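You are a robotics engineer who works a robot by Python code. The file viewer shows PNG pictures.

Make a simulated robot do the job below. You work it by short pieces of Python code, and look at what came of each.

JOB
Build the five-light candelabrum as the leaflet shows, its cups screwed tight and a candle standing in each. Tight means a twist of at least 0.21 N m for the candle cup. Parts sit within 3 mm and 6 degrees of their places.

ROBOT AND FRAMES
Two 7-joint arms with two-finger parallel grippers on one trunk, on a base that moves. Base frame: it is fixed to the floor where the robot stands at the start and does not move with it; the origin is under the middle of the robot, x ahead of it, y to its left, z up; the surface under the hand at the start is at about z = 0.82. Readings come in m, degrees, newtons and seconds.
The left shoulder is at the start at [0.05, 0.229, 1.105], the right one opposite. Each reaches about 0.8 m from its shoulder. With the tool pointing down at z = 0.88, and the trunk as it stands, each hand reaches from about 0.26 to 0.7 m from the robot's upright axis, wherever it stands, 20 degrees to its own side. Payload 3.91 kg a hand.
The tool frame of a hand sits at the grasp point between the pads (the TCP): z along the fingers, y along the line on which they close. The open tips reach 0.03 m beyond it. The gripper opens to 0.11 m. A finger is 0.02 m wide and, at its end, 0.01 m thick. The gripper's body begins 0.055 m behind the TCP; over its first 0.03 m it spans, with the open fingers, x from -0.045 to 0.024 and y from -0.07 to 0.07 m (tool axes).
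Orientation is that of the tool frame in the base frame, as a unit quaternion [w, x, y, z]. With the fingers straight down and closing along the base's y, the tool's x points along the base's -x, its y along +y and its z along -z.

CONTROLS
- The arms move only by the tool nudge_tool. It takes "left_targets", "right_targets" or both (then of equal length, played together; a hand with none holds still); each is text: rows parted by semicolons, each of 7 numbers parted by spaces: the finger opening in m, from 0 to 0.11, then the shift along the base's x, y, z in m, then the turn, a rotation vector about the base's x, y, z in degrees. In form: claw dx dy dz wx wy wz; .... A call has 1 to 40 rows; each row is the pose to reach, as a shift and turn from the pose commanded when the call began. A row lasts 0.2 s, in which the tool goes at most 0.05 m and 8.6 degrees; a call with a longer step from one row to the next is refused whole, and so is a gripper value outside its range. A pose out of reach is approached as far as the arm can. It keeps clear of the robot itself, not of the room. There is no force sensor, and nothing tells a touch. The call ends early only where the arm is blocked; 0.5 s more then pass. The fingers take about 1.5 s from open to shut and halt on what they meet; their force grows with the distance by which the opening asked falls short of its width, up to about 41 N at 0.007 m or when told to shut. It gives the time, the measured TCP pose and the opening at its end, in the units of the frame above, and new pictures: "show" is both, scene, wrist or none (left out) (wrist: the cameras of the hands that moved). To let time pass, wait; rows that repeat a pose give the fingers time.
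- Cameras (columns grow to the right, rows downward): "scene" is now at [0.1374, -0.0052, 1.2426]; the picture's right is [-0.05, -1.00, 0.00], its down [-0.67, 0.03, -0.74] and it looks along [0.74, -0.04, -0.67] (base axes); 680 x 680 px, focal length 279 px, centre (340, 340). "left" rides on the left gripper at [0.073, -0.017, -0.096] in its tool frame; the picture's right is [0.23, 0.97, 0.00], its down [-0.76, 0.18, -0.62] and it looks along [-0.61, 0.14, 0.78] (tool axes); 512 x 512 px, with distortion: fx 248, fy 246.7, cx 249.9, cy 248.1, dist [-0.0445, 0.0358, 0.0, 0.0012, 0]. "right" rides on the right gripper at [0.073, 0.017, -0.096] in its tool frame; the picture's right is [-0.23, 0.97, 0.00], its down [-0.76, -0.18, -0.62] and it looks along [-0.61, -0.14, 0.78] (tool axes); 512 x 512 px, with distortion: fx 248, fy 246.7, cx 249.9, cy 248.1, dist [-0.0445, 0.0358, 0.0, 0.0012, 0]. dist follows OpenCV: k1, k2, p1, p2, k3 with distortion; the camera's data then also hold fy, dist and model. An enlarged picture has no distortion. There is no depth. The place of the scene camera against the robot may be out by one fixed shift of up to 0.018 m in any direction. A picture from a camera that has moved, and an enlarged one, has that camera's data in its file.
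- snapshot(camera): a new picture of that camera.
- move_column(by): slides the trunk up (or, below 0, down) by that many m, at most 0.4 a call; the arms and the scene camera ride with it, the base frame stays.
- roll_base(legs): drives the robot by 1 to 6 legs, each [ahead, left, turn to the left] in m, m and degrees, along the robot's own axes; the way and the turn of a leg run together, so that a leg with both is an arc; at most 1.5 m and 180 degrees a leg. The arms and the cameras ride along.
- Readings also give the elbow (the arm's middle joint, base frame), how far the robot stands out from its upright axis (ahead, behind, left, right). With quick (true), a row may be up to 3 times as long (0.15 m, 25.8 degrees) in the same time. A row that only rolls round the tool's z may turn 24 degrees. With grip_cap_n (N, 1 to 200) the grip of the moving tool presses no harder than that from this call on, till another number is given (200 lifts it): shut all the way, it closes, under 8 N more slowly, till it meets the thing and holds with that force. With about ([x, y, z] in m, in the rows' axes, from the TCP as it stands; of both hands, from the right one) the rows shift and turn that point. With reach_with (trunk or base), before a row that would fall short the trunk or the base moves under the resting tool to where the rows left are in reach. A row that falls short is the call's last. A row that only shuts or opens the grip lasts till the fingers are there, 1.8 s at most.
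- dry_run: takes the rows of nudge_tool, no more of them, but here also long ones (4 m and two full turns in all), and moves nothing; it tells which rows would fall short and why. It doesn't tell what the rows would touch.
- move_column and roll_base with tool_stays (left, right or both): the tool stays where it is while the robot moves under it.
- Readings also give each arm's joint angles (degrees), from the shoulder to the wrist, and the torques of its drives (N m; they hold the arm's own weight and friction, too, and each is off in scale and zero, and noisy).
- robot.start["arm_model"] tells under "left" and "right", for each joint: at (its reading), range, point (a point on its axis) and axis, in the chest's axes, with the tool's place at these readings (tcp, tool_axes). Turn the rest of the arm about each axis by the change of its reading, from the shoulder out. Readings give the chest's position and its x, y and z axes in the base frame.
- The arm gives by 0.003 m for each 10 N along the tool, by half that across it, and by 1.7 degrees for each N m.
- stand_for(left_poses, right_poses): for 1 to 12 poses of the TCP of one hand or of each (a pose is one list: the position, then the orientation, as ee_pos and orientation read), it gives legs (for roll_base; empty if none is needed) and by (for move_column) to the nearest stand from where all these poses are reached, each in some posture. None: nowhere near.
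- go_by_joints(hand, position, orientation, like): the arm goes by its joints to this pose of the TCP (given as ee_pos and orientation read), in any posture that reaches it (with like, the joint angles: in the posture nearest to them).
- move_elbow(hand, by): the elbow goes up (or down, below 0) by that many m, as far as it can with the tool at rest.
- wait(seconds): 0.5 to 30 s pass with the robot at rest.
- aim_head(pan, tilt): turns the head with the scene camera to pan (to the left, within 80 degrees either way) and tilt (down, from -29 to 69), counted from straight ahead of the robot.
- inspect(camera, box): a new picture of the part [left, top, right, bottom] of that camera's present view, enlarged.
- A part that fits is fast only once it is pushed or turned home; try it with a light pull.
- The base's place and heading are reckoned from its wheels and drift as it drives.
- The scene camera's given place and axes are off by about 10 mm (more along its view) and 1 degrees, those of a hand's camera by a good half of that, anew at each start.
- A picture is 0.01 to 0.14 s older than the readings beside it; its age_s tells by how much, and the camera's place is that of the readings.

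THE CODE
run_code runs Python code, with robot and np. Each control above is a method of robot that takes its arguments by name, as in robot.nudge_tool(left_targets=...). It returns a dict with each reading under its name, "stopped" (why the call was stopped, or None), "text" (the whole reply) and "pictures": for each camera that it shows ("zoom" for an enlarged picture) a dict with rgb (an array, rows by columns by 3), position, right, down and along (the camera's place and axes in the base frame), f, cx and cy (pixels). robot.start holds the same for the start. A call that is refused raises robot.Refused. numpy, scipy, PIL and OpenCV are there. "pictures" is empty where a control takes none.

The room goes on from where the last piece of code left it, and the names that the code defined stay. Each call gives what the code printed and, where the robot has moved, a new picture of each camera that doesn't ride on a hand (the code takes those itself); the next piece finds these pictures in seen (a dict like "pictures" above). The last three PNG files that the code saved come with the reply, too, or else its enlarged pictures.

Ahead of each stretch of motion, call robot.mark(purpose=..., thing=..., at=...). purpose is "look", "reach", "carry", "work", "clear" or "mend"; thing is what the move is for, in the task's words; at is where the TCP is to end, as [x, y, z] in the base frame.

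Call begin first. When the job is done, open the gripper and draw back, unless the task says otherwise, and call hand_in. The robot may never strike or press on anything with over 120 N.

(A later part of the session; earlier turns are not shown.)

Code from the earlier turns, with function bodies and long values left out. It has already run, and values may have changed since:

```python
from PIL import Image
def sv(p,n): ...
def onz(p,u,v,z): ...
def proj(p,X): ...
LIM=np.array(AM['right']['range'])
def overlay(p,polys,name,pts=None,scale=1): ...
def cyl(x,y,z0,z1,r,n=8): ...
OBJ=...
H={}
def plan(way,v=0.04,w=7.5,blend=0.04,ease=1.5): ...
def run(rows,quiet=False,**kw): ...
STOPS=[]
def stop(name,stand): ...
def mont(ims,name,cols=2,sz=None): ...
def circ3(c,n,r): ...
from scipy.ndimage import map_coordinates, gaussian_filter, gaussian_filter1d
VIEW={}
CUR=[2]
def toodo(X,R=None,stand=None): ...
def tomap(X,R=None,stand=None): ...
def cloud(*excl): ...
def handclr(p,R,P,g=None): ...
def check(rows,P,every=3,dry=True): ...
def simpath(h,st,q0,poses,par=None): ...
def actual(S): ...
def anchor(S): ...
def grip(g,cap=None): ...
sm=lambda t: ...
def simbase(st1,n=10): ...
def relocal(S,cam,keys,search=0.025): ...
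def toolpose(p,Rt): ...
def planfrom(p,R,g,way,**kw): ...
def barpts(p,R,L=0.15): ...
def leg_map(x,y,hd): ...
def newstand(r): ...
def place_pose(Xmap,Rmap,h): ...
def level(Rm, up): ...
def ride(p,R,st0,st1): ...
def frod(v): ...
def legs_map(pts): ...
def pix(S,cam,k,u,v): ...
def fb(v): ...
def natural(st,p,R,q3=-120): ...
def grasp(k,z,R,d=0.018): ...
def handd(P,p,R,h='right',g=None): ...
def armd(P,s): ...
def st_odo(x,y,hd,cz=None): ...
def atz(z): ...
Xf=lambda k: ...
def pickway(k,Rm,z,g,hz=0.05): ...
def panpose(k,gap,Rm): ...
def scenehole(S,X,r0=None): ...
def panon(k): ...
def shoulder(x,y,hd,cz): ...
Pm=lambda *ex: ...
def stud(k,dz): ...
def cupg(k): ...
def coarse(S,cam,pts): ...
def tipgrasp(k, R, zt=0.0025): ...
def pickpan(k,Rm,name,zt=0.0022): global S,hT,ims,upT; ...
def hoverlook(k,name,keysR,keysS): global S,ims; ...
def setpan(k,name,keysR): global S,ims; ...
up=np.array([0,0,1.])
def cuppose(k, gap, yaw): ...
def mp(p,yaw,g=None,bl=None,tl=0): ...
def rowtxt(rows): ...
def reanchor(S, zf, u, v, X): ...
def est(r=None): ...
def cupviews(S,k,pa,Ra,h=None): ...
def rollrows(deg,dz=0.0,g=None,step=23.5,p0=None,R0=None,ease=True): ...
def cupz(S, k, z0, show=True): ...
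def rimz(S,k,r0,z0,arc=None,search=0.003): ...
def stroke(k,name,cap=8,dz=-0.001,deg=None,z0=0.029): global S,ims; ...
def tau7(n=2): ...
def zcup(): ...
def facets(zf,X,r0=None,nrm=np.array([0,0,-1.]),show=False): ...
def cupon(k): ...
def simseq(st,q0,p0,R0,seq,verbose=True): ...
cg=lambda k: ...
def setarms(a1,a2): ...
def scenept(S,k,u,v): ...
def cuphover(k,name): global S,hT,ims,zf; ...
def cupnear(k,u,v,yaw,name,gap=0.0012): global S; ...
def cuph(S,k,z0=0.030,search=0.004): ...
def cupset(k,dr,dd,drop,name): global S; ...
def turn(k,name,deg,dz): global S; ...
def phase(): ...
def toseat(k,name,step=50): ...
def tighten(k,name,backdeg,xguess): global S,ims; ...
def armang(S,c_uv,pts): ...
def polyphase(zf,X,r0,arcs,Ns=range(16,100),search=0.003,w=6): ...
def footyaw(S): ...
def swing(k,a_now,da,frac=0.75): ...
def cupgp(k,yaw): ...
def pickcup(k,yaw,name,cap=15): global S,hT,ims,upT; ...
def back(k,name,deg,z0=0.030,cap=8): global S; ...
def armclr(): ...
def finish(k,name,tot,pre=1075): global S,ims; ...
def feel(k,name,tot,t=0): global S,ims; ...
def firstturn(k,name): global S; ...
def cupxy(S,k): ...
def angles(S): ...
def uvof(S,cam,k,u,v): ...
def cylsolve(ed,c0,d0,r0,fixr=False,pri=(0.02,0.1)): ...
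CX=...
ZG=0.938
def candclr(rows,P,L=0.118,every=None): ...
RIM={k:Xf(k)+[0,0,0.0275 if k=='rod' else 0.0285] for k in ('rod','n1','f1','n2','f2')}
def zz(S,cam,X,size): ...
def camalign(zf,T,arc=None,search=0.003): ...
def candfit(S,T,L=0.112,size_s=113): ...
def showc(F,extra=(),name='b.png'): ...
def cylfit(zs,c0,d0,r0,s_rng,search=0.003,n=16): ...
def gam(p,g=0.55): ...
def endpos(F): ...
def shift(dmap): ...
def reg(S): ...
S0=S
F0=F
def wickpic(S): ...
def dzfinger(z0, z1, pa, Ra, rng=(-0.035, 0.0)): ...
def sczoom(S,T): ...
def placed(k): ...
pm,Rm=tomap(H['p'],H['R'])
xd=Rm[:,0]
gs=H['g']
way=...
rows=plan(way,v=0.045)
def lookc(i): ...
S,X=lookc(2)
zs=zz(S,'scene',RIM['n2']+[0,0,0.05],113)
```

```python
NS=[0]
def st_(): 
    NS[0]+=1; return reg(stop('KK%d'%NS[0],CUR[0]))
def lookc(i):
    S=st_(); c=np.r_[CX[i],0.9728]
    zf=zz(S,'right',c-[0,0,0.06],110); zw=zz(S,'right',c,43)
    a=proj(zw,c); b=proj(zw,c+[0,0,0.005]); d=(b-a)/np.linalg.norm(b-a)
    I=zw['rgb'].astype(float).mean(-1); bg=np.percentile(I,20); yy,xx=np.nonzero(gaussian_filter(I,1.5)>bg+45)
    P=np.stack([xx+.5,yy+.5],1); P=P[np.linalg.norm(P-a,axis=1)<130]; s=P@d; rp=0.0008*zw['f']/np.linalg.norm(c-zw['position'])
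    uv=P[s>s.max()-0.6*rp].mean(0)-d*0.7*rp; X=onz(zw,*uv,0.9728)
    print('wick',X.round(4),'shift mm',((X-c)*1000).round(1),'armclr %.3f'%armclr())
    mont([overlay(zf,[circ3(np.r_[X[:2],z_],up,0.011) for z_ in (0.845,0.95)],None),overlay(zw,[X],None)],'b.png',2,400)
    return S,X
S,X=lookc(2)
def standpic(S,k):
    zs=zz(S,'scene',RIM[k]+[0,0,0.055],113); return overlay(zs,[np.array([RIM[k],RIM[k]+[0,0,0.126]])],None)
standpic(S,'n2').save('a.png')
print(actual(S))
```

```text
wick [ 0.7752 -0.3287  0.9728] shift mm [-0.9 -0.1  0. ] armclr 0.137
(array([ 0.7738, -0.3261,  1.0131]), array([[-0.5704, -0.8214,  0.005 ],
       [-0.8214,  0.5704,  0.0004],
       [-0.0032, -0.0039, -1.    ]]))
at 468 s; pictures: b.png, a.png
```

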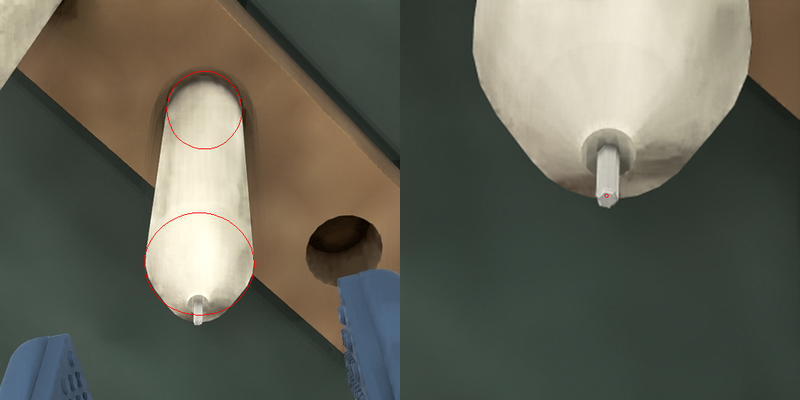

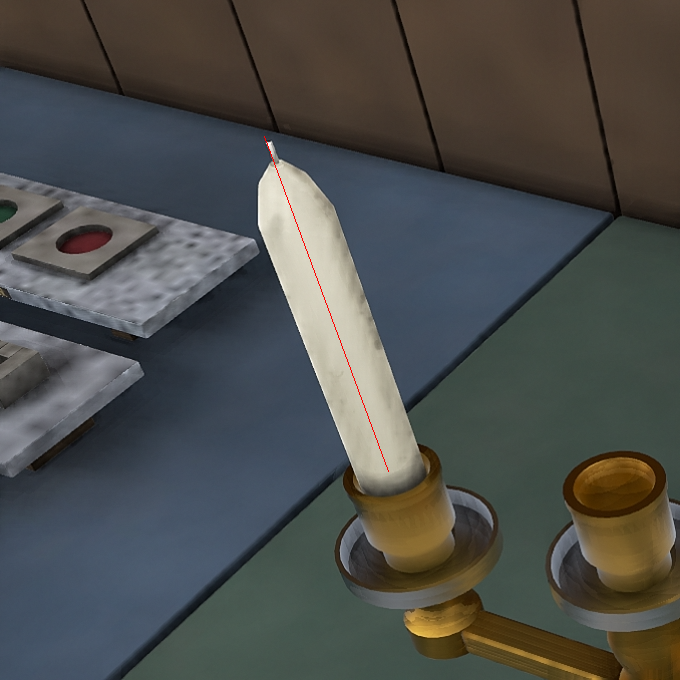

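```python
def take(i,X,yaw=235):
    anchor(S); CX[i]=X[:2].copy(); OBJ.pop('cand%d'%i,None)
    rows=plan([mp(np.r_[CX[i],ZG+0.05],yaw,0.044,0.01),mp(np.r_[CX[i],ZG],yaw,0.044)],v=0.025)
    o=simpath('right',H['st'],H['q'],[(p_,R_) for p_,R_,g_ in rows]); P=cloud()
    a=min(armd(P,s) for s in o); b=min(handclr(s['p'],s['R'],P,0.044) for s in o); print('clear arm %.3f hand %.3f'%(a,b),o[-1]['q'].round())
    assert a>0.06 and b>0.012
    run(rows); grip(0.0,12)
take(2,X)
T=RIM['n1']; LC=0.113
way=[mp(np.r_[CX[2],ZG+0.075],235,0.0,0.03),mp([0.73,-0.09,1.13],262,0.0,0.08),mp([0.52,0.02,1.15],300,0.0,0.08),mp(T+[0.0,0,LC+0.03],325,0.0,0.02),mp(T+[0,0,LC+0.005],325,0.0)]
rows=plan(way,v=0.042)
o=check(rows,cloud(),every=2); candclr(rows,cloud('rack'),L=LC);
sv(robot.snapshot(camera='right')['pictures']['right'],'a.png')
```

```text
anchor shift mm [-2.2  2.6  0.1] deg 0.36
clear arm 0.105 hand 0.024 [  82.  112. -115.   82.   98.  -59.  -28.]
t 469.3 p [ 0.7585 -0.3589  0.9381] err mm [ 1.8 -1.1  0.1] deg 0.35 g 0.044 q [84.4, 112.4, -116.0, 81.2, 97.7, -59.4, -29.0] E [0.5111, -0.4479, 1.2772] tau [-0.77, 1.72, 5.02, -0.6, -0.12, 0.06, 0.11] stop None
t 471.2 p [ 0.7583 -0.3589  0.938 ] err mm [ 1.6 -1.1  0. ] deg 0.15 g 0.0214 q [84.4, 112.4, -116.0, 81.2, 97.7, -59.4, -29.0] E [0.5111, -0.4479, 1.2772] tau [-0.62, 1.18, 5.0, -1.31, 0.02, -0.04, 0.04] stop None
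0 [ 0.757 -0.358  0.952] [83, 114, -113, 83, 97, -62, -28] E [ 0.51 -0.45  1.28] sw 65 arm 0.109 hand 0.029 err 0.000
2 [ 0.753 -0.335  1.024] [81, 118, -98, 91, 94, -74, -26] E [ 0.49 -0.46  1.3 ] sw 75 arm 0.143 hand 0.061 err 0.000
4 [ 0.742 -0.26   1.06 ] [80, 113, -89, 99, 93, -81, -21] E [ 0.51 -0.45  1.3 ] sw 81 arm 0.158 hand 0.126 err 0.000
6 [ 0.731 -0.186  1.097] [81, 106, -82, 103, 92, -89, -17] E [ 0.54 -0.42  1.29] sw 88 arm 0.152 hand 0.129 err 0.000
8 [ 0.699 -0.115  1.127] [83, 97, -76, 108, 93, -96, -14] E [ 0.57 -0.39  1.28] sw 93 arm 0.146 hand 0.124 err 0.000
10 [ 0.633 -0.066  1.139] [84, 92, -74, 119, 95, -99, -11] E [ 0.59 -0.36  1.28] sw 95 arm 0.143 hand 0.072 err 0.000
12 [ 0.561 -0.023  1.145] [85, 82, -73, 127, 97, -100, -6] E [ 0.61 -0.31  1.28] sw 96 arm 0.140 hand 0.070 err 0.000
14 [0.498 0.032 1.147] [87, 67, -74, 128, 98, -101, -1] E [ 0.63 -0.23  1.28] sw 97 arm 0.139 hand 0.084 err 0.000
16 [0.449 0.099 1.143] [89, 49, -78, 121, 96, -100, 0] E [ 0.62 -0.14  1.28] sw 96 arm 0.141 hand 0.087 err 0.000
18 [0.401 0.169 1.139] [91, 33, -82, 110, 94, -98, -5] E [ 0.59 -0.06  1.29] sw 94 arm 0.148 hand 0.110 err 0.000
20 [0.383 0.196 1.112] [91, 28, -86, 105, 92, -94, -8] E [ 0.58 -0.03  1.28] sw 91 arm 0.149 hand 0.087 err 0.000
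min arm 0.109 (row 0) hand 0.029 (row 0)
every row is in reach
candle clr [0.038, 0.038, 0.061, 0.098, 0.136, 0.163, 0.155, 0.149, 0.129, 0.099, 0.07, 0.055, 0.065, 0.056, 0.036, 0.031, 0.046, 0.06, 0.027, 0.012, 0.003]
at 471 s; pictures: scene, a.png
```

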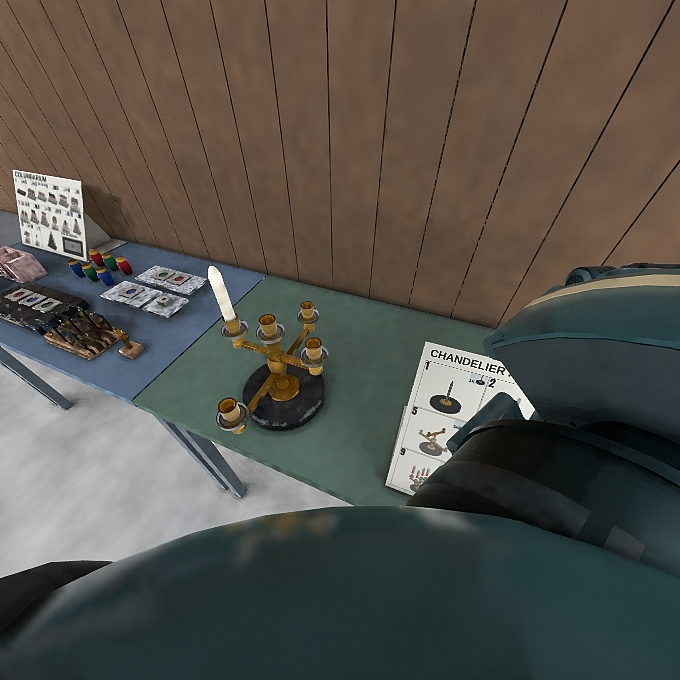

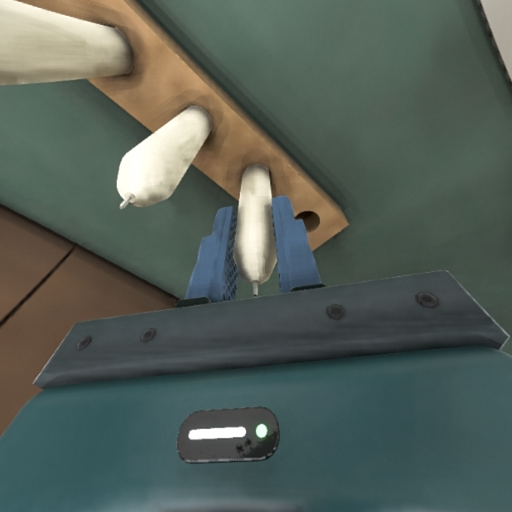

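```python
way=[mp(np.r_[CX[2],ZG+0.075],235,0.0,0.03),mp([0.73,-0.07,1.135],262,0.0,0.08),mp([0.49,0.025,1.165],302,0.0,0.08),mp(T+[0.0,0,LC+0.03],325,0.0,0.02),mp(T+[0,0,LC+0.005],325,0.0)]
rows=plan(way,v=0.042)
cl=candclr(rows,cloud('rack'),L=LC); assert min(cl[:-3])>0.03
assert 'every row' in robot.dry_run(right_targets=rowtxt(rows))['text']
robot.mark(purpose='carry',thing='second candle to its cup',at=[float(x) for x in toodo(T+[0,0,0.091])])
run(rows)
S=st_(); ims=[]; F=candfit(S,T); showc(F,[circ3(endpos(F),F['d'],0.010)]); print((endpos(F)-T)*1000, F['Ra'].T@(F['c']-F['pa']))
```

```text
candle clr [0.038, 0.038, 0.058, 0.095, 0.132, 0.166, 0.158, 0.156, 0.145, 0.12, 0.091, 0.066, 0.057, 0.069, 0.063, 0.052, 0.05, 0.06, 0.059, 0.027, 0.012, 0.003]
t 476.0 p [0.3855 0.1946 1.1142] err mm [ 2.7 -1.2  2.1] deg 0.24 g 0.0214 q [87.1, 28.0, -82.0, 104.7, 89.3, -97.2, -8.6] E [0.5806, -0.031, 1.2665] tau [13.51, -0.07, 6.13, 0.2, -0.07, 0.11, 0.09] stop None
 rim shift [ 0.7 -0.   0. ] inl 0.82
 rim shift [-0.3  0.7  0. ] inl 0.96
axis at [0.3813 0.2072 1.0024] dir [-0.0024  0.0083  1.    ] tilt deg 0.49 r 0.0110 inl 0.80
[ 2.5929 -1.7629  7.2557] [-0.0003  0.0003  0.112 ]
at 476 s; pictures: scene, b.png
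```

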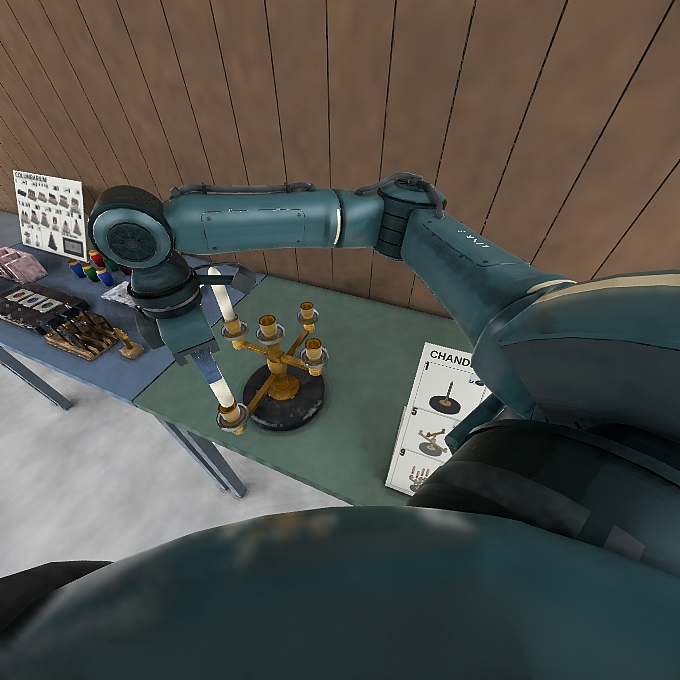

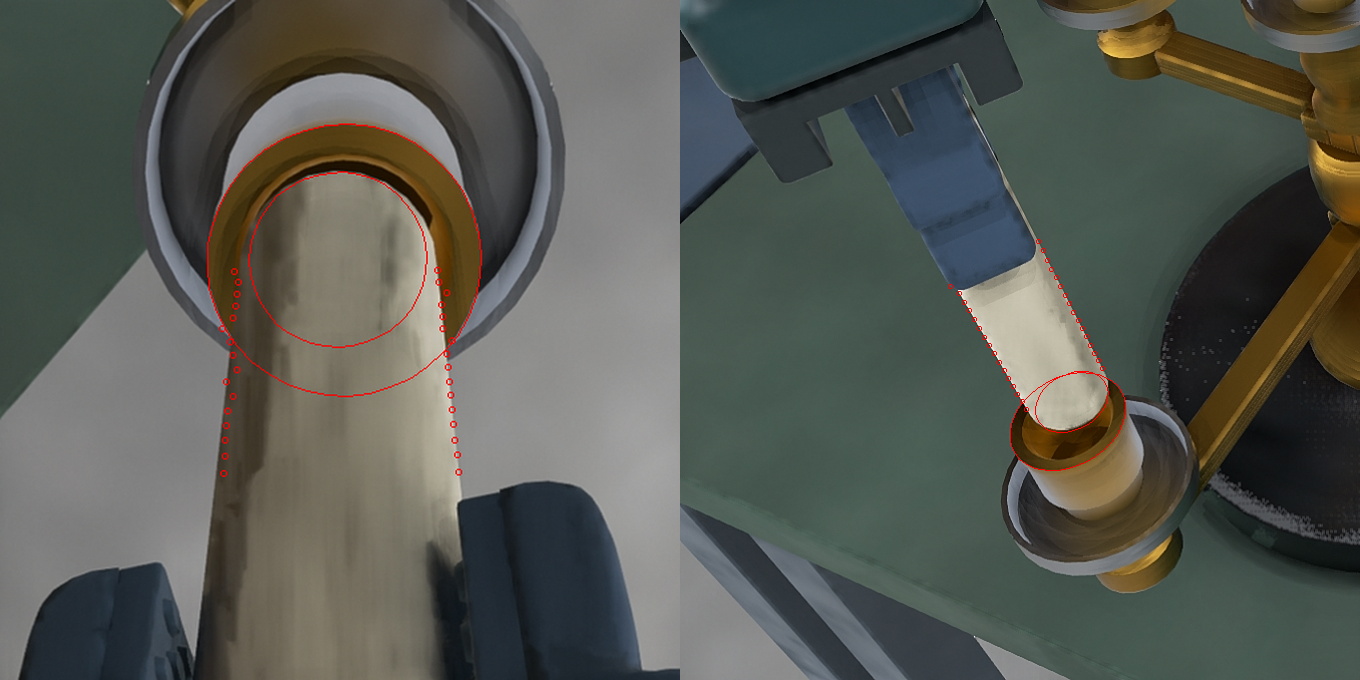

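```python
def insert(F,T,extra=0.0007,gain=0.92):
    global S,S0,F0
    S0=S; F0=F; e=endpos(F)-T; dx=-e[:2]*gain; top=max(0,e[2]-0.003); tot=e[2]+0.022+extra
    zs=[top*0.6,top+0.0005,e[2]+0.001,e[2]+0.007,e[2]+0.013,e[2]+0.018,e[2]+0.021,tot]; fr=[0.8,1,1,1,1,1,1,1]
    rows=[(shift([dx[0]*f_,dx[1]*f_,-z_]),H['R'],0.0) for z_,f_ in zip(zs,fr)]
    run(rows); S=st_(); ims.clear()
    z2=sczoom(S,T); b=dzfinger(F0['zs'],z2,F0['pa'],F0['Ra'],(-tot-0.003,-tot+0.012))
    print('asked %.4f, travel by sight %.4f, by encoder %s; end depth %.4f'%(tot,-b[1],((S['p']-S0['p'])*1000).round(1),-b[1]-e[2]),'tau1 %.1f -> %.1f'%(S0['r']['right_torques'][0],S['r']['right_torques'][0]) if 'right_torques' in S['r'] else '')
    mont([overlay(zz(S,'right',T,86),[circ3(T,up,0.016)],None),overlay(z2,[circ3(T,up,0.016)],None),Image.fromarray(S0['right']['rgb'][230:316,212:298]),Image.fromarray(S['right']['rgb'][230:316,212:298])],'b.png',2,430)
insert(F,T)
```

```text
t 477.8 p [0.3818 0.1973 1.0853] err mm [ 1.3 -0.2  3.1] deg 0.21 g 0.0214 q [84.1, 27.7, -83.9, 104.7, 85.8, -94.6, -8.6] E [0.5761, -0.0326, 1.2508] tau [11.24, 0.27, 4.9, 0.26, -0.13, 0.15, 0.08] stop None
 rim shift [-0.2  0.7  0. ] inl 0.88
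asked 0.0300, travel by sight 0.0292, by encoder [ -3.7   2.7 -28.9]; end depth 0.0219
at 478 s; pictures: scene, b.png
```

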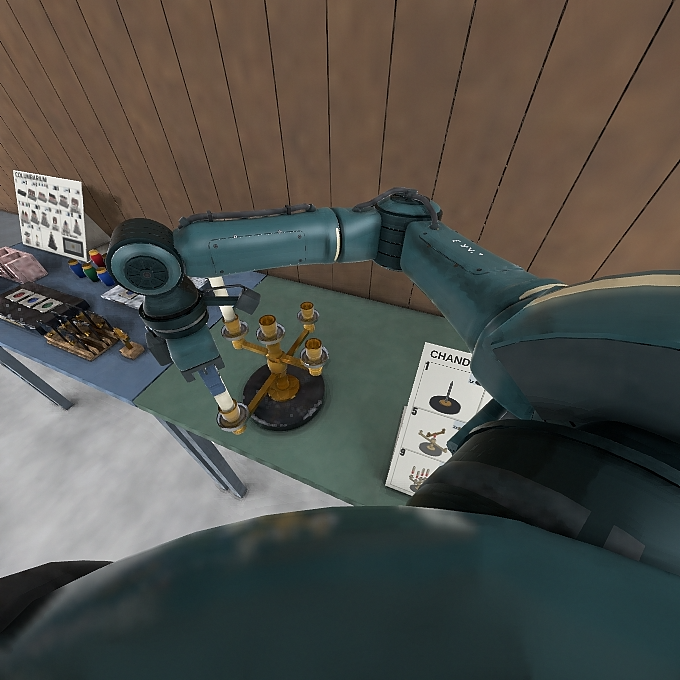

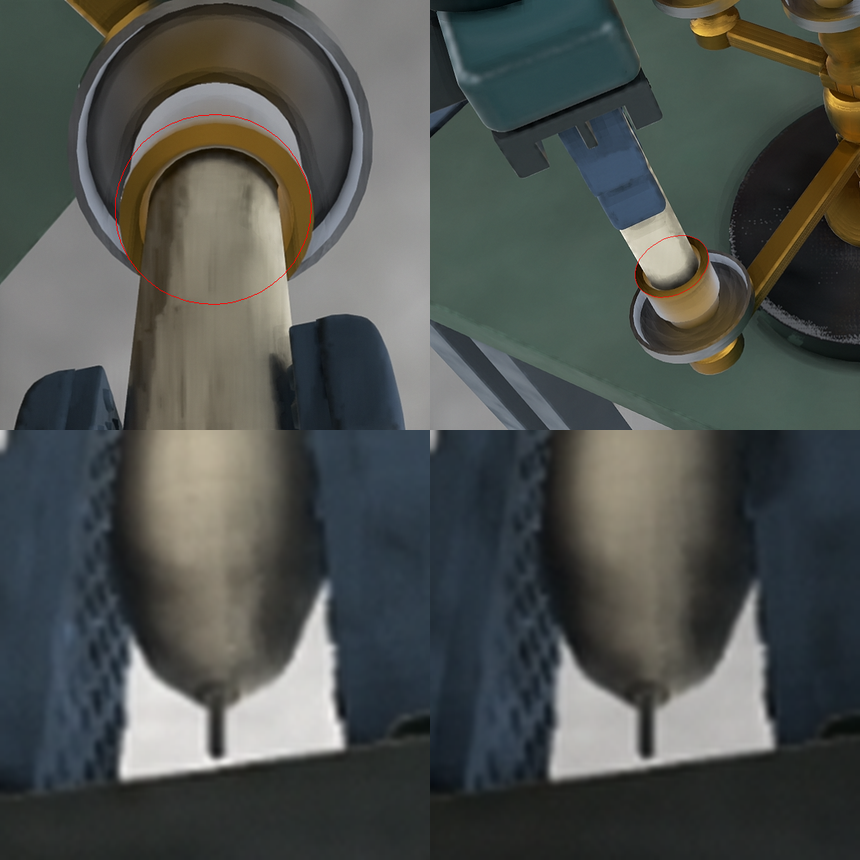

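```python
def leave(k,i,yaw,mid,lift=0.035,out=0.075,go=True):
    placed(k); pm,Rm=tomap(H['p'],H['R']); xd=Rm[:,0]
    way=[mp(pm+[0,0,0.02]+0.012*xd,yaw,0.05,0.01),mp(pm+[0,0,lift]+out*xd,yaw-2,0.05,0.03)]+mid+[mp(np.r_[CX[i]+[0,0.008],ZG+0.105],236,0.044,0.025),mp(np.r_[CX[i],ZG+0.075],235,0.044)]
    rows=planfrom(H['p'],H['R'],0.05,way,v=0.045)
    o=simpath('right',H['st'],H['q'],[(p_,R_) for p_,R_,g_ in rows]); P=cloud()
    A=[armd(P,s) for s in o]; B=[handclr(s['p'],s['R'],P,g_[2]) for s,g_ in zip(o,rows)]
    print('arm',np.round(A,2).tolist()); print('hand',np.round(B,3).tolist()); print('q6 min',min(s['q'][5] for s in o).round(),'end q',o[-1]['q'].round())
    t=robot.dry_run(right_targets=rowtxt(rows))['text']; print(t)
    return rows,(min(A)>0.08 and min(B[2:-2])>0.035 and min(B)>0.01 and 'every row' in t)
names={1:'first',2:'second',3:'third',4:'fourth',5:'fifth'}
def goleave(rows,i):
    robot.mark(purpose='clear',thing=names[i-1]+' candle',at=[float(x) for x in rows[2][0]])
    grip(0.05,200)
    robot.mark(purpose='reach',thing=names[i]+' candle',at=[float(x) for x in toodo(np.r_[CX[i],ZG])])
    run(rows)
rows,ok=leave('n1',3,325,[mp([0.69,-0.03,1.15],275,0.046,0.12)],lift=0.05)
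if ok:
    goleave(rows,3); S,X=lookc(3); standpic(S,'n1').save('a.png')
```

```text
arm [0.12, 0.14, 0.14, 0.15, 0.15, 0.15, 0.15, 0.15, 0.15, 0.14, 0.14, 0.14, 0.14, 0.14, 0.15, 0.15, 0.14, 0.14, 0.13, 0.12]
hand [0.014, 0.026, 0.055, 0.05, 0.064, 0.069, 0.084, 0.093, 0.081, 0.081, 0.093, 0.103, 0.109, 0.117, 0.121, 0.108, 0.071, 0.047, 0.025, 0.014]
q6 min -99.0 end q [  92.  123. -104.   80.   91.  -77.  -37.]
every row is in reach
t 478.6 p [0.3832 0.1959 1.0836] err mm [ 2.7 -1.6  1.4] deg 0.21 g 0.0508 q [83.9, 27.8, -84.0, 104.7, 85.6, -94.4, -8.6] E [0.5789, -0.0316, 1.2492] tau [13.2, 0.15, 5.88, 0.61, -0.04, -0.03, 0.08] stop None
t 483.1 p [ 0.7567 -0.4198  1.0112] err mm [ 1.7 -1.9 -1.8] deg 0.26 g 0.0444 q [85.5, 121.7, -102.5, 79.6, 95.2, -74.5, -38.0] E [0.4743, -0.4739, 1.2801] tau [-2.5, 0.68, 5.56, -0.64, -0.11, 0.1, 0.15] stop None
wick [ 0.7754 -0.3885  0.9728] shift mm [-0.6  0.3  0. ] armclr 0.128
at 483 s; pictures: scene, b.png, a.png
```

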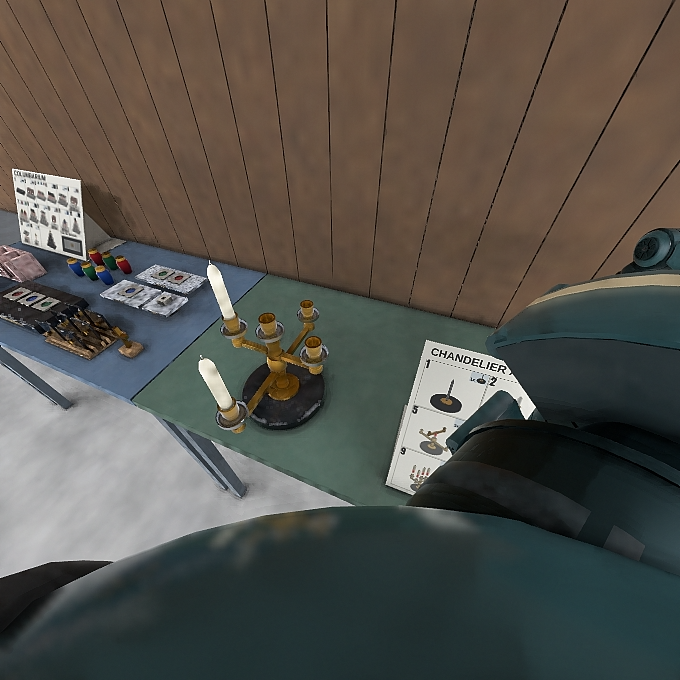

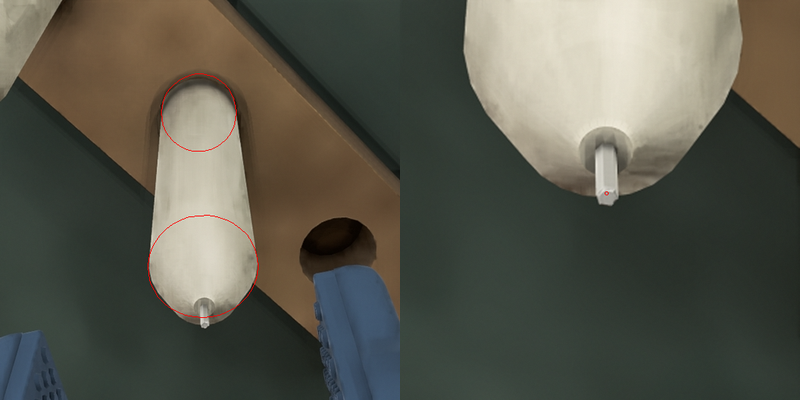

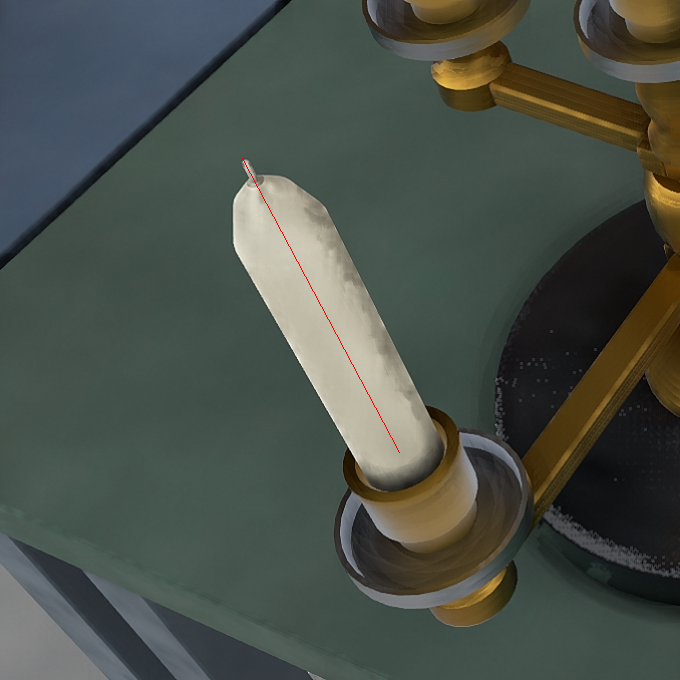

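```python
take(3,X)
T=RIM['rod']
way=[mp(np.r_[CX[3],ZG+0.075],235,0.0,0.03),mp([0.74,-0.10,1.13],260,0.0,0.1),mp([0.60,0.135,1.2],295,0.0,0.05),mp(T+[0.0,0,LC+0.02],305,0.0,0.012),mp(T+[0,0,LC+0.005],305,0.0)]
rows=plan(way,v=0.042)
o=check(rows,cloud(),every=2); candclr(rows,cloud('rack'),L=LC);
sv(robot.snapshot(camera='right')['pictures']['right'],'a.png')
```

```text
anchor shift mm [ 1.5 -1.8 -0.8] deg 0.23
clear arm 0.090 hand 0.024 [  90.  118. -119.   76.   97.  -63.  -39.]
t 484.4 p [ 0.7563 -0.4161  0.9401] err mm [1.8 1.5 2.1] deg 0.32 g 0.0444 q [93.1, 117.4, -119.7, 74.9, 95.7, -63.8, -38.5] E [0.4916, -0.4608, 1.2601] tau [-2.6, -1.01, 5.24, -0.93, -0.03, 0.03, 0.06] stop None
t 486.4 p [ 0.756  -0.4178  0.9402] err mm [ 1.5 -0.2  2.2] deg 0.23 g 0.0214 q [93.3, 117.6, -119.5, 74.7, 96.2, -64.0, -38.9] E [0.4869, -0.4612, 1.2605] tau [-2.54, -1.13, 5.07, -0.97, -0.05, 0.0, 0.08] stop None
0 [ 0.755 -0.418  0.952] [92, 119, -117, 76, 96, -65, -39] E [ 0.48 -0.46  1.27] sw 70 arm 0.096 hand 0.029 err 0.000
2 [ 0.753 -0.394  1.022] [86, 122, -101, 84, 93, -76, -35] E [ 0.47 -0.47  1.28] sw 77 arm 0.133 hand 0.062 err 0.000
4 [ 0.746 -0.316  1.054] [85, 118, -94, 94, 92, -81, -28] E [ 0.49 -0.46  1.29] sw 82 arm 0.149 hand 0.130 err 0.000
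6 [ 0.74  -0.239  1.085] [85, 112, -87, 100, 92, -87, -22] E [ 0.52 -0.44  1.29] sw 87 arm 0.153 hand 0.132 err 0.000
8 [ 0.73  -0.162  1.115] [85, 102, -81, 102, 92, -94, -17] E [ 0.55 -0.4   1.28] sw 91 arm 0.147 hand 0.139 err 0.000
10 [ 0.706 -0.086  1.141] [87, 91, -77, 104, 92, -99, -14] E [ 0.59 -0.36  1.28] sw 96 arm 0.144 hand 0.135 err 0.000
12 [ 0.669 -0.014  1.163] [89, 80, -75, 104, 93, -103, -11] E [ 0.61 -0.3   1.28] sw 98 arm 0.144 hand 0.134 err 0.000
14 [0.631 0.057 1.184] [93, 66, -76, 101, 94, -106, -11] E [ 0.63 -0.23  1.29] sw 100 arm 0.149 hand 0.136 err 0.000
16 [0.587 0.127 1.199] [96, 53, -78, 96, 96, -106, -13] E [ 0.62 -0.16  1.3 ] sw 98 arm 0.159 hand 0.113 err 0.000
18 [0.534 0.187 1.2  ] [98, 41, -81, 90, 96, -104, -14] E [ 0.61 -0.1   1.32] sw 95 arm 0.170 hand 0.075 err 0.000
19 [0.533 0.189 1.187] [98, 41, -83, 91, 96, -102, -14] E [ 0.61 -0.1   1.31] sw 94 arm 0.168 hand 0.070 err 0.000
min arm 0.096 (row 0) hand 0.029 (row 0)
every row is in reach
candle clr [0.038, 0.039, 0.062, 0.101, 0.14, 0.176, 0.171, 0.161, 0.156, 0.15, 0.136, 0.128, 0.128, 0.112, 0.086, 0.065, 0.056, 0.02, 0.011, 0.005]
at 486 s; pictures: scene, a.png
```

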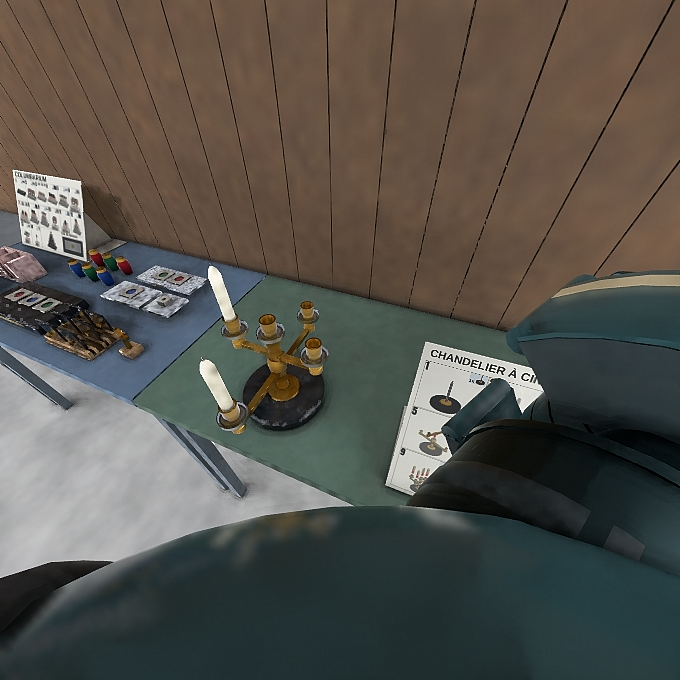

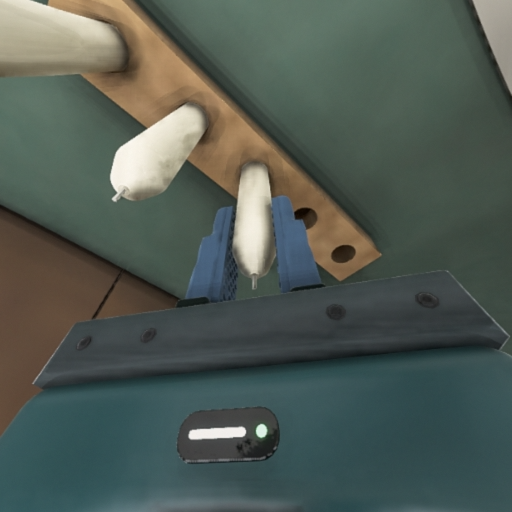

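```python
LC=0.114
way[-3:]=[mp([0.60,0.135,1.205],295,0.0,0.05),mp(T+[0.0,0,LC+0.022],305,0.0,0.012),mp(T+[0,0,LC+0.006],305,0.0)]
rows=plan(way,v=0.042)
assert 'every row' in robot.dry_run(right_targets=rowtxt(rows))['text']
robot.mark(purpose='carry',thing='third candle to the centre cup',at=[float(x) for x in toodo(T+[0,0,0.092])])
run(rows)
S=st_(); ims=[]; F=candfit(S,T); showc(F,[circ3(endpos(F),F['d'],0.010)]); print((endpos(F)-T)*1000, F['Ra'].T@(F['c']-F['pa']))
```

```text
t 490.9 p [0.5344 0.1913 1.1901] err mm [1.8 2.6 1.4] deg 0.47 g 0.0214 q [97.7, 40.0, -82.0, 89.3, 96.1, -102.9, -14.9] E [0.6061, -0.0941, 1.3125] tau [13.44, -1.08, 6.16, -0.98, -0.09, 0.08, 0.04] stop None
 rim shift [ 0.7 -0.9  0. ] inl 0.57
 rim shift [-0.1  0.1  0. ] inl 1.00
axis at [0.5316 0.2085 1.0774] dir [0.0036 0.003  1.    ] tilt deg 0.27 r 0.0110 inl 0.80
[2.886  0.3651 6.6932] [ 0.0024 -0.0001  0.112 ]
at 491 s; pictures: scene, b.png
```

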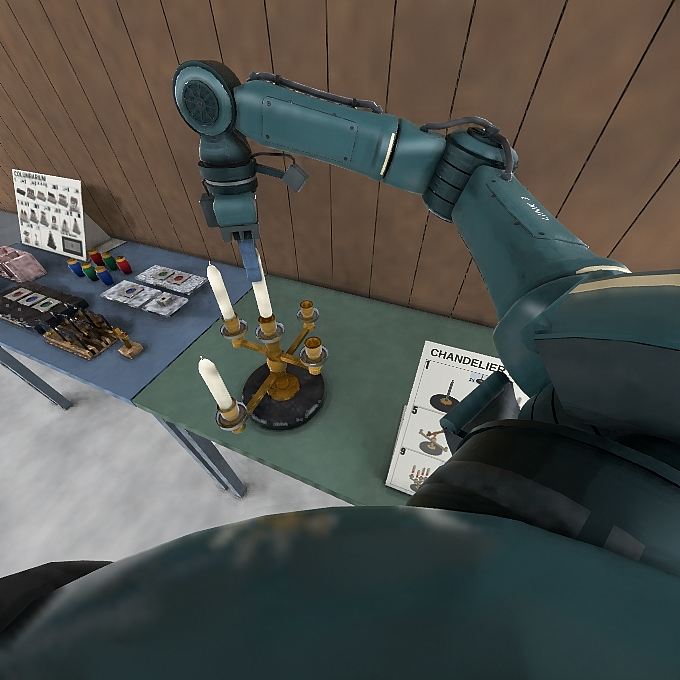

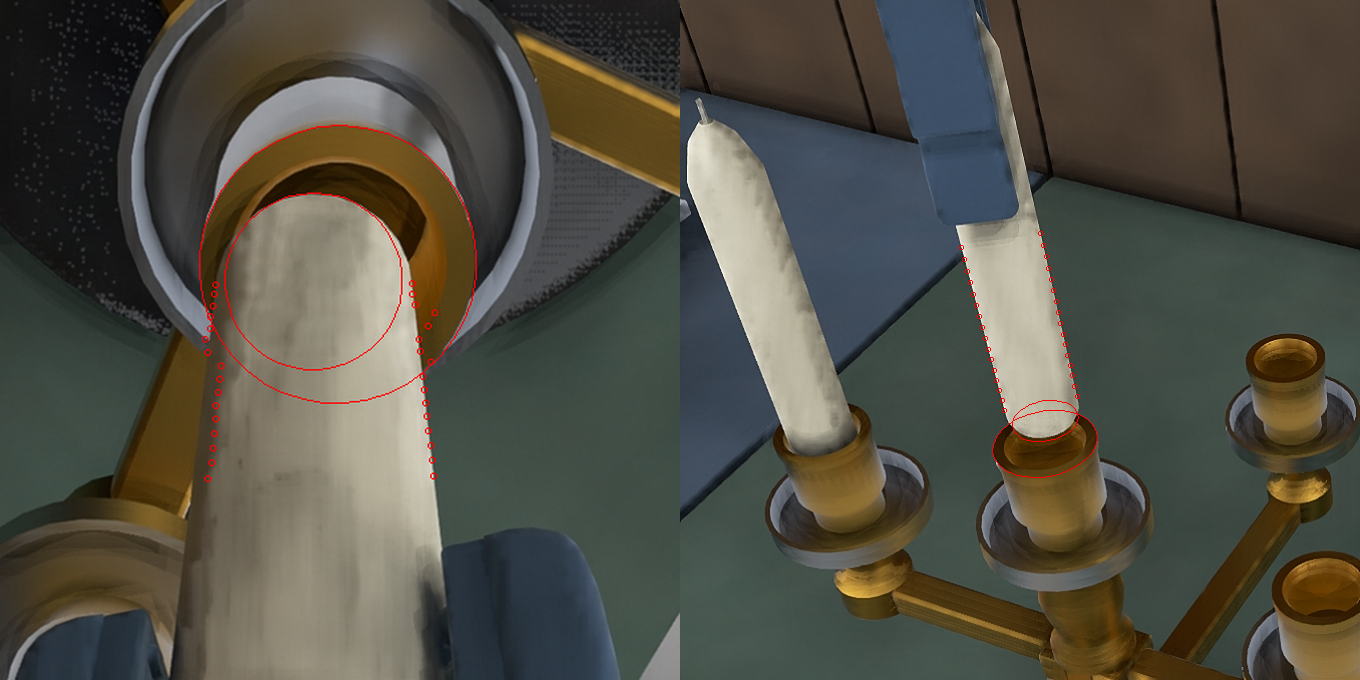

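```python
def refit(F,show=True):
    ed=F['ed']; zh=F['zh']
    w={sg:np.median([e[3] for e in ed if e[5] is zh and e[2]==sg]) for sg in (-1,1)}; good=max(w,key=w.get); print(w)
    ed=[e for e in ed if e[5] is not zh or (e[2]==good and e[7]>0.018)]
    c,d,r,inl=cylsolve(ed,F['c'],F['d'],0.011,fixr=True,pri=(0.02,0.01)); G=dict(F); G.update(c=c,d=d,ed=ed)
    print('end mm',((endpos(G)-T)*1000).round(2),'dir',d.round(4),'inl %.2f'%inl,'tool',G['Ra'].T@(c-G['pa']))
    if show:
        ex=[circ3(endpos(G),d,0.010)]; o=[]
        for zf in (G['zh'],G['zs']):
            v=c-zf['position']; vp=v-d*(v@d); D=np.linalg.norm(vp); e=np.cross(d,vp)/D; a=0.011/D; L_=[]
            for sg in (-1,1):
                for s in np.arange(0.003,0.07,0.006): L_.append(c+s*d+0.011*(sg*e*np.sqrt(1-a*a)-vp/D*a))
            o.append(overlay(gam(zf,0.7),ex+L_+[circ3(T,up,0.016)],None))
        mont(o,'b.png',2,680)
    return G
G=refit(F)
```

```text
{-1: np.float64(3.78917098088603), 1: np.float64(28.20081031789278)}
end mm [2.9  0.36 6.69] dir [0.0031 0.0028 1.    ] inl 0.95 tool [ 0.0024 -0.0002  0.112 ]
at 491 s; pictures: b.png
```

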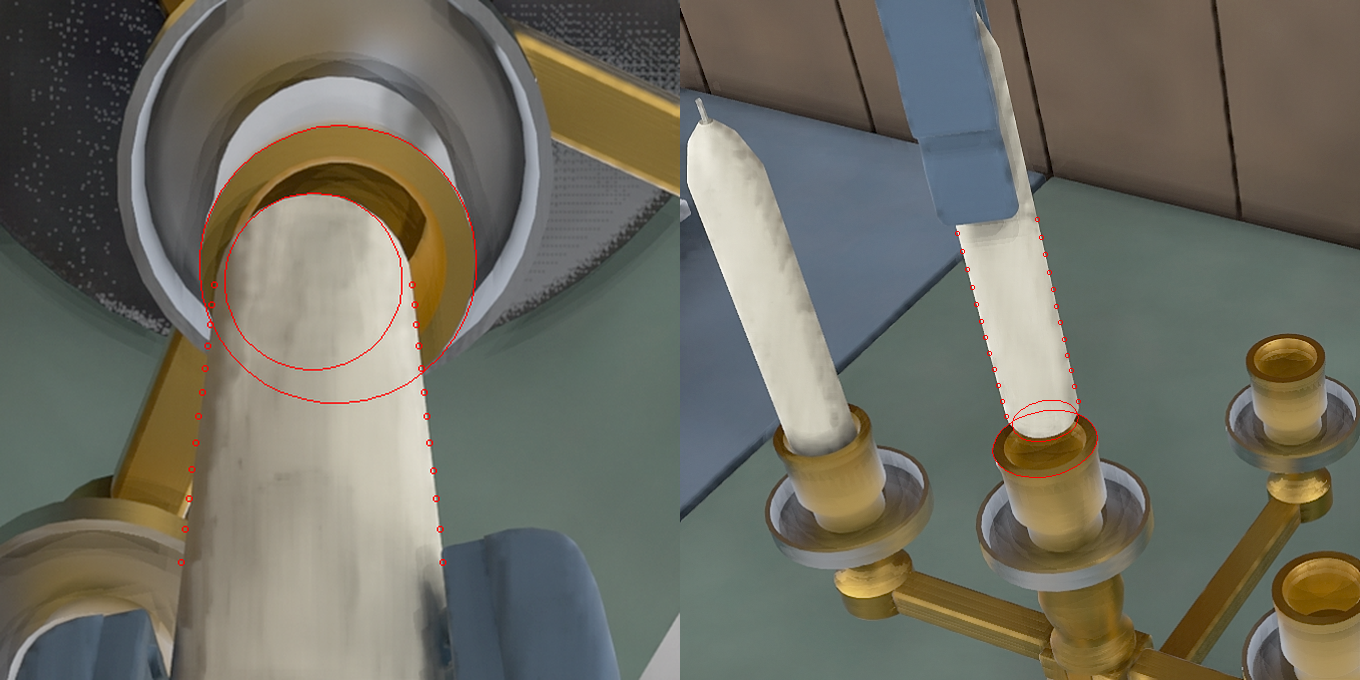

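```python
insert(G,T,extra=0.0017)
```

```text
t 492.6 p [0.5309 0.1897 1.1609] err mm [0.9 1.2 2.6] deg 0.40 g 0.0214 q [94.6, 41.0, -82.8, 92.0, 93.9, -99.9, -13.7] E [0.6075, -0.0951, 1.2954] tau [11.84, -0.58, 5.03, -0.52, 0.1, 0.05, 0.0] stop None
 rim shift [-0.3  0.5  0. ] inl 0.69
asked 0.0304, travel by sight 0.0322, by encoder [ -3.5  -1.6 -29.2]; end depth 0.0255
at 493 s; pictures: scene, b.png
```

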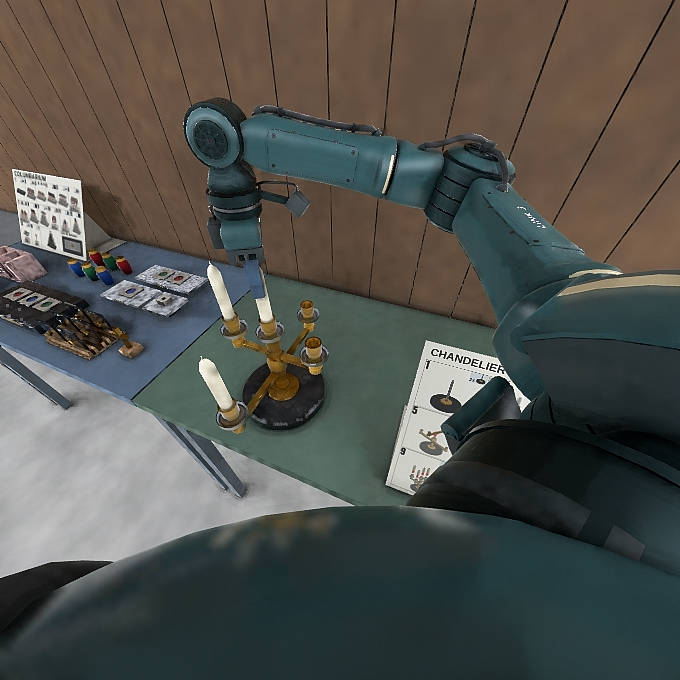

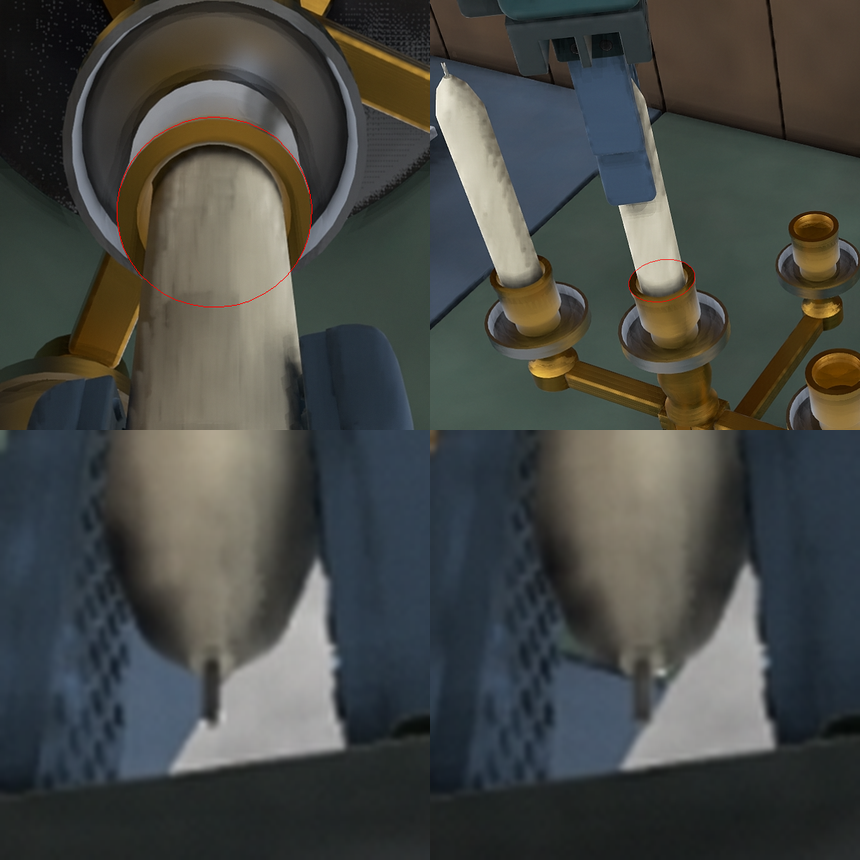

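```python
print(LIM.T)
rows,ok=leave('rod',4,305,[mp([0.73,-0.12,1.135],262,0.046,0.12)],lift=0.025)
if ok:
    goleave(rows,4); S,X=lookc(4); standpic(S,'rod').save('a.png')
```

```text
[[ -66.  -23. -147.    2. -164. -115. -172.]
 [ 170.  147.  147.  144.  164.  115.  172.]]
arm [0.12, 0.14, 0.15, 0.16, 0.15, 0.15, 0.15, 0.14, 0.13, 0.13, 0.13, 0.13, 0.13, 0.14, 0.14, 0.13, 0.13, 0.12, 0.11]
hand [0.012, 0.028, 0.055, 0.086, 0.113, 0.107, 0.092, 0.093, 0.105, 0.115, 0.123, 0.129, 0.133, 0.132, 0.108, 0.071, 0.046, 0.024, 0.014]
q6 min -102.0 end q [  97.  125. -104.   72.   89.  -81.  -48.]
every row is in reach
t 493.4 p [0.5293 0.1894 1.1579] err mm [-0.7  0.9 -0.4] deg 0.40 g 0.0505 q [94.4, 41.0, -82.8, 92.4, 93.8, -99.7, -13.5] E [0.6081, -0.0953, 1.2952] tau [13.58, -0.1, 6.24, -0.65, 0.01, -0.03, 0.02] stop None
t 497.9 p [ 0.7536 -0.4771  1.0147] err mm [0.8 0.7 1.7] deg 0.15 g 0.0443 q [94.8, 124.7, -104.3, 71.3, 90.9, -79.2, -48.3] E [0.4579, -0.4802, 1.2586] tau [-4.31, -1.84, 5.73, -0.41, -0.06, -0.11, 0.02] stop None
wick [ 0.7759 -0.4489  0.9728] shift mm [-0.3 -0.2  0. ] armclr 0.115
at 498 s; pictures: scene, b.png, a.png
```

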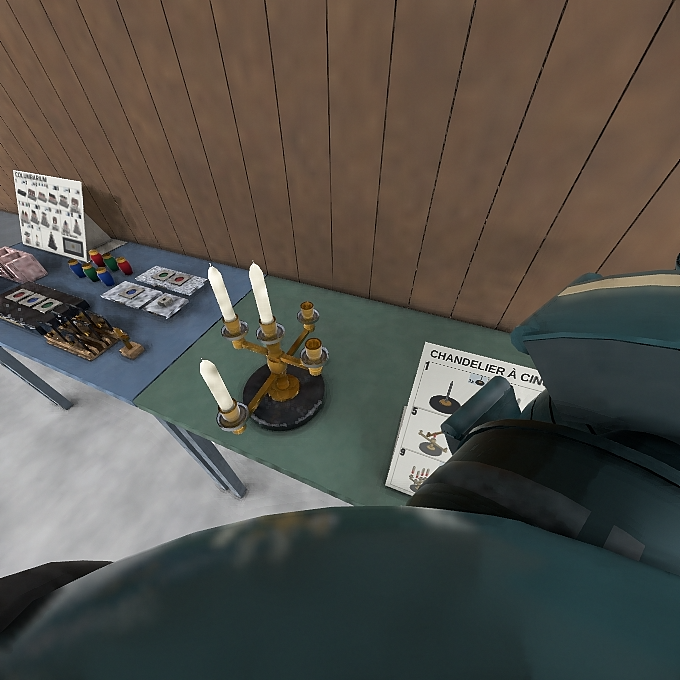

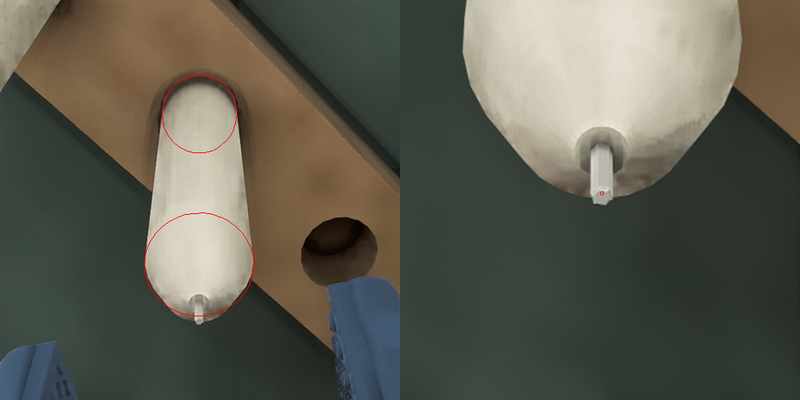

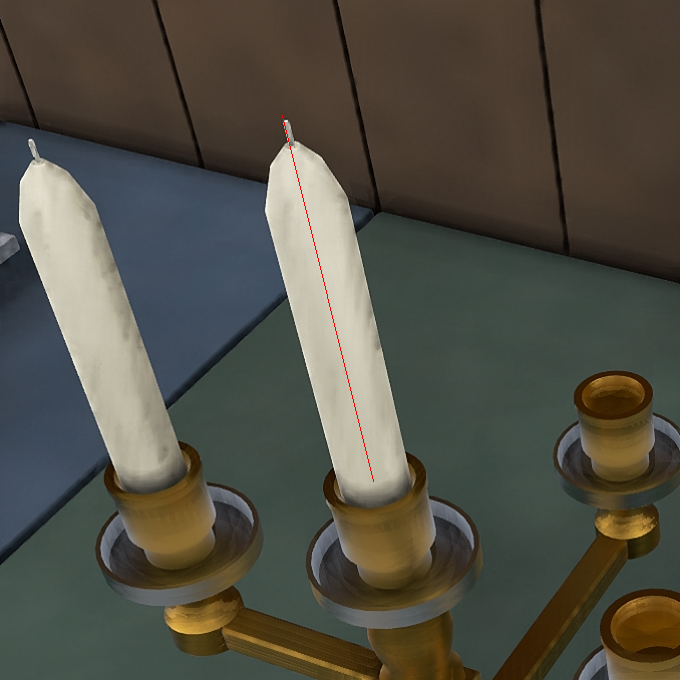

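```python
take(4,X)
T=RIM['f1']; LC=0.113
way=[mp(np.r_[CX[4],ZG+0.075],235,0.0,0.03),mp([0.745,-0.10,1.11],262,0.0,0.12),mp(T+[0.0,0,LC+0.03],298,0.0,0.02),mp(T+[0,0,LC+0.006],298,0.0)]
rows=plan(way,v=0.042)
o=check(rows,cloud(),every=2); candclr(rows,cloud('rack'),L=LC);
sv(robot.snapshot(camera='right')['pictures']['right'],'a.png')
```

```text
anchor shift mm [0.8 1.3 1.2] deg 0.14
clear arm 0.071 hand 0.024 [ 103.  122. -121.   65.   92.  -69.  -50.]
t 499.3 p [ 0.7529 -0.4777  0.9379] err mm [ 0.4  0.3 -0.1] deg 0.09 g 0.0443 q [104.7, 122.4, -121.2, 65.1, 90.8, -69.7, -50.4] E [0.4682, -0.4704, 1.2325] tau [-4.21, -3.86, 5.3, -0.21, -0.11, 0.02, 0.11] stop None
t 501.3 p [ 0.7528 -0.4779  0.938 ] err mm [0.3 0.1 0. ] deg 0.09 g 0.0211 q [104.6, 122.5, -121.2, 65.2, 90.8, -69.7, -50.4] E [0.4682, -0.4704, 1.2325] tau [-3.69, -4.19, 4.83, -0.44, -0.07, -0.03, 0.07] stop None
0 [ 0.752 -0.478  0.952] [103, 123, -118, 67, 90, -71, -50] E [ 0.47 -0.47  1.24] sw 79 arm 0.077 hand 0.029 err 0.000
2 [ 0.751 -0.454  1.02 ] [95, 125, -104, 76, 89, -80, -45] E [ 0.46 -0.48  1.26] sw 84 arm 0.117 hand 0.061 err 0.000
4 [ 0.748 -0.374  1.042] [93, 123, -100, 89, 88, -83, -37] E [ 0.47 -0.48  1.27] sw 86 arm 0.131 hand 0.127 err 0.000
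6 [ 0.744 -0.295  1.064] [92, 117, -96, 97, 88, -86, -29] E [ 0.49 -0.46  1.27] sw 88 arm 0.143 hand 0.129 err 0.000
8 [ 0.74  -0.215  1.086] [92, 108, -92, 100, 89, -90, -23] E [ 0.53 -0.43  1.28] sw 90 arm 0.139 hand 0.132 err 0.000
10 [ 0.733 -0.135  1.103] [92, 98, -90, 101, 90, -93, -19] E [ 0.57 -0.39  1.28] sw 91 arm 0.141 hand 0.135 err 0.000
12 [ 0.723 -0.054  1.116] [93, 85, -89, 98, 91, -94, -18] E [ 0.6  -0.33  1.28] sw 92 arm 0.144 hand 0.137 err 0.000
14 [0.709 0.027 1.123] [94, 72, -89, 92, 91, -95, -20] E [ 0.62 -0.26  1.29] sw 92 arm 0.148 hand 0.164 err 0.000
16 [0.695 0.108 1.13 ] [95, 58, -90, 81, 92, -95, -26] E [ 0.63 -0.18  1.3 ] sw 91 arm 0.153 hand 0.113 err 0.000
18 [0.682 0.182 1.126] [95, 44, -91, 67, 92, -93, -35] E [ 0.61 -0.11  1.3 ] sw 89 arm 0.145 hand 0.076 err 0.000
19 [0.682 0.182 1.113] [94, 44, -92, 67, 92, -91, -35] E [ 0.62 -0.11  1.29] sw 88 arm 0.137 hand 0.075 err 0.000
min arm 0.077 (row 0) hand 0.029 (row 0)
every row is in reach
candle clr [0.037, 0.038, 0.062, 0.101, 0.141, 0.18, 0.177, 0.175, 0.165, 0.16, 0.163, 0.158, 0.159, 0.166, 0.128, 0.092, 0.053, 0.022, 0.014, 0.005]
at 501 s; pictures: scene, a.png
```

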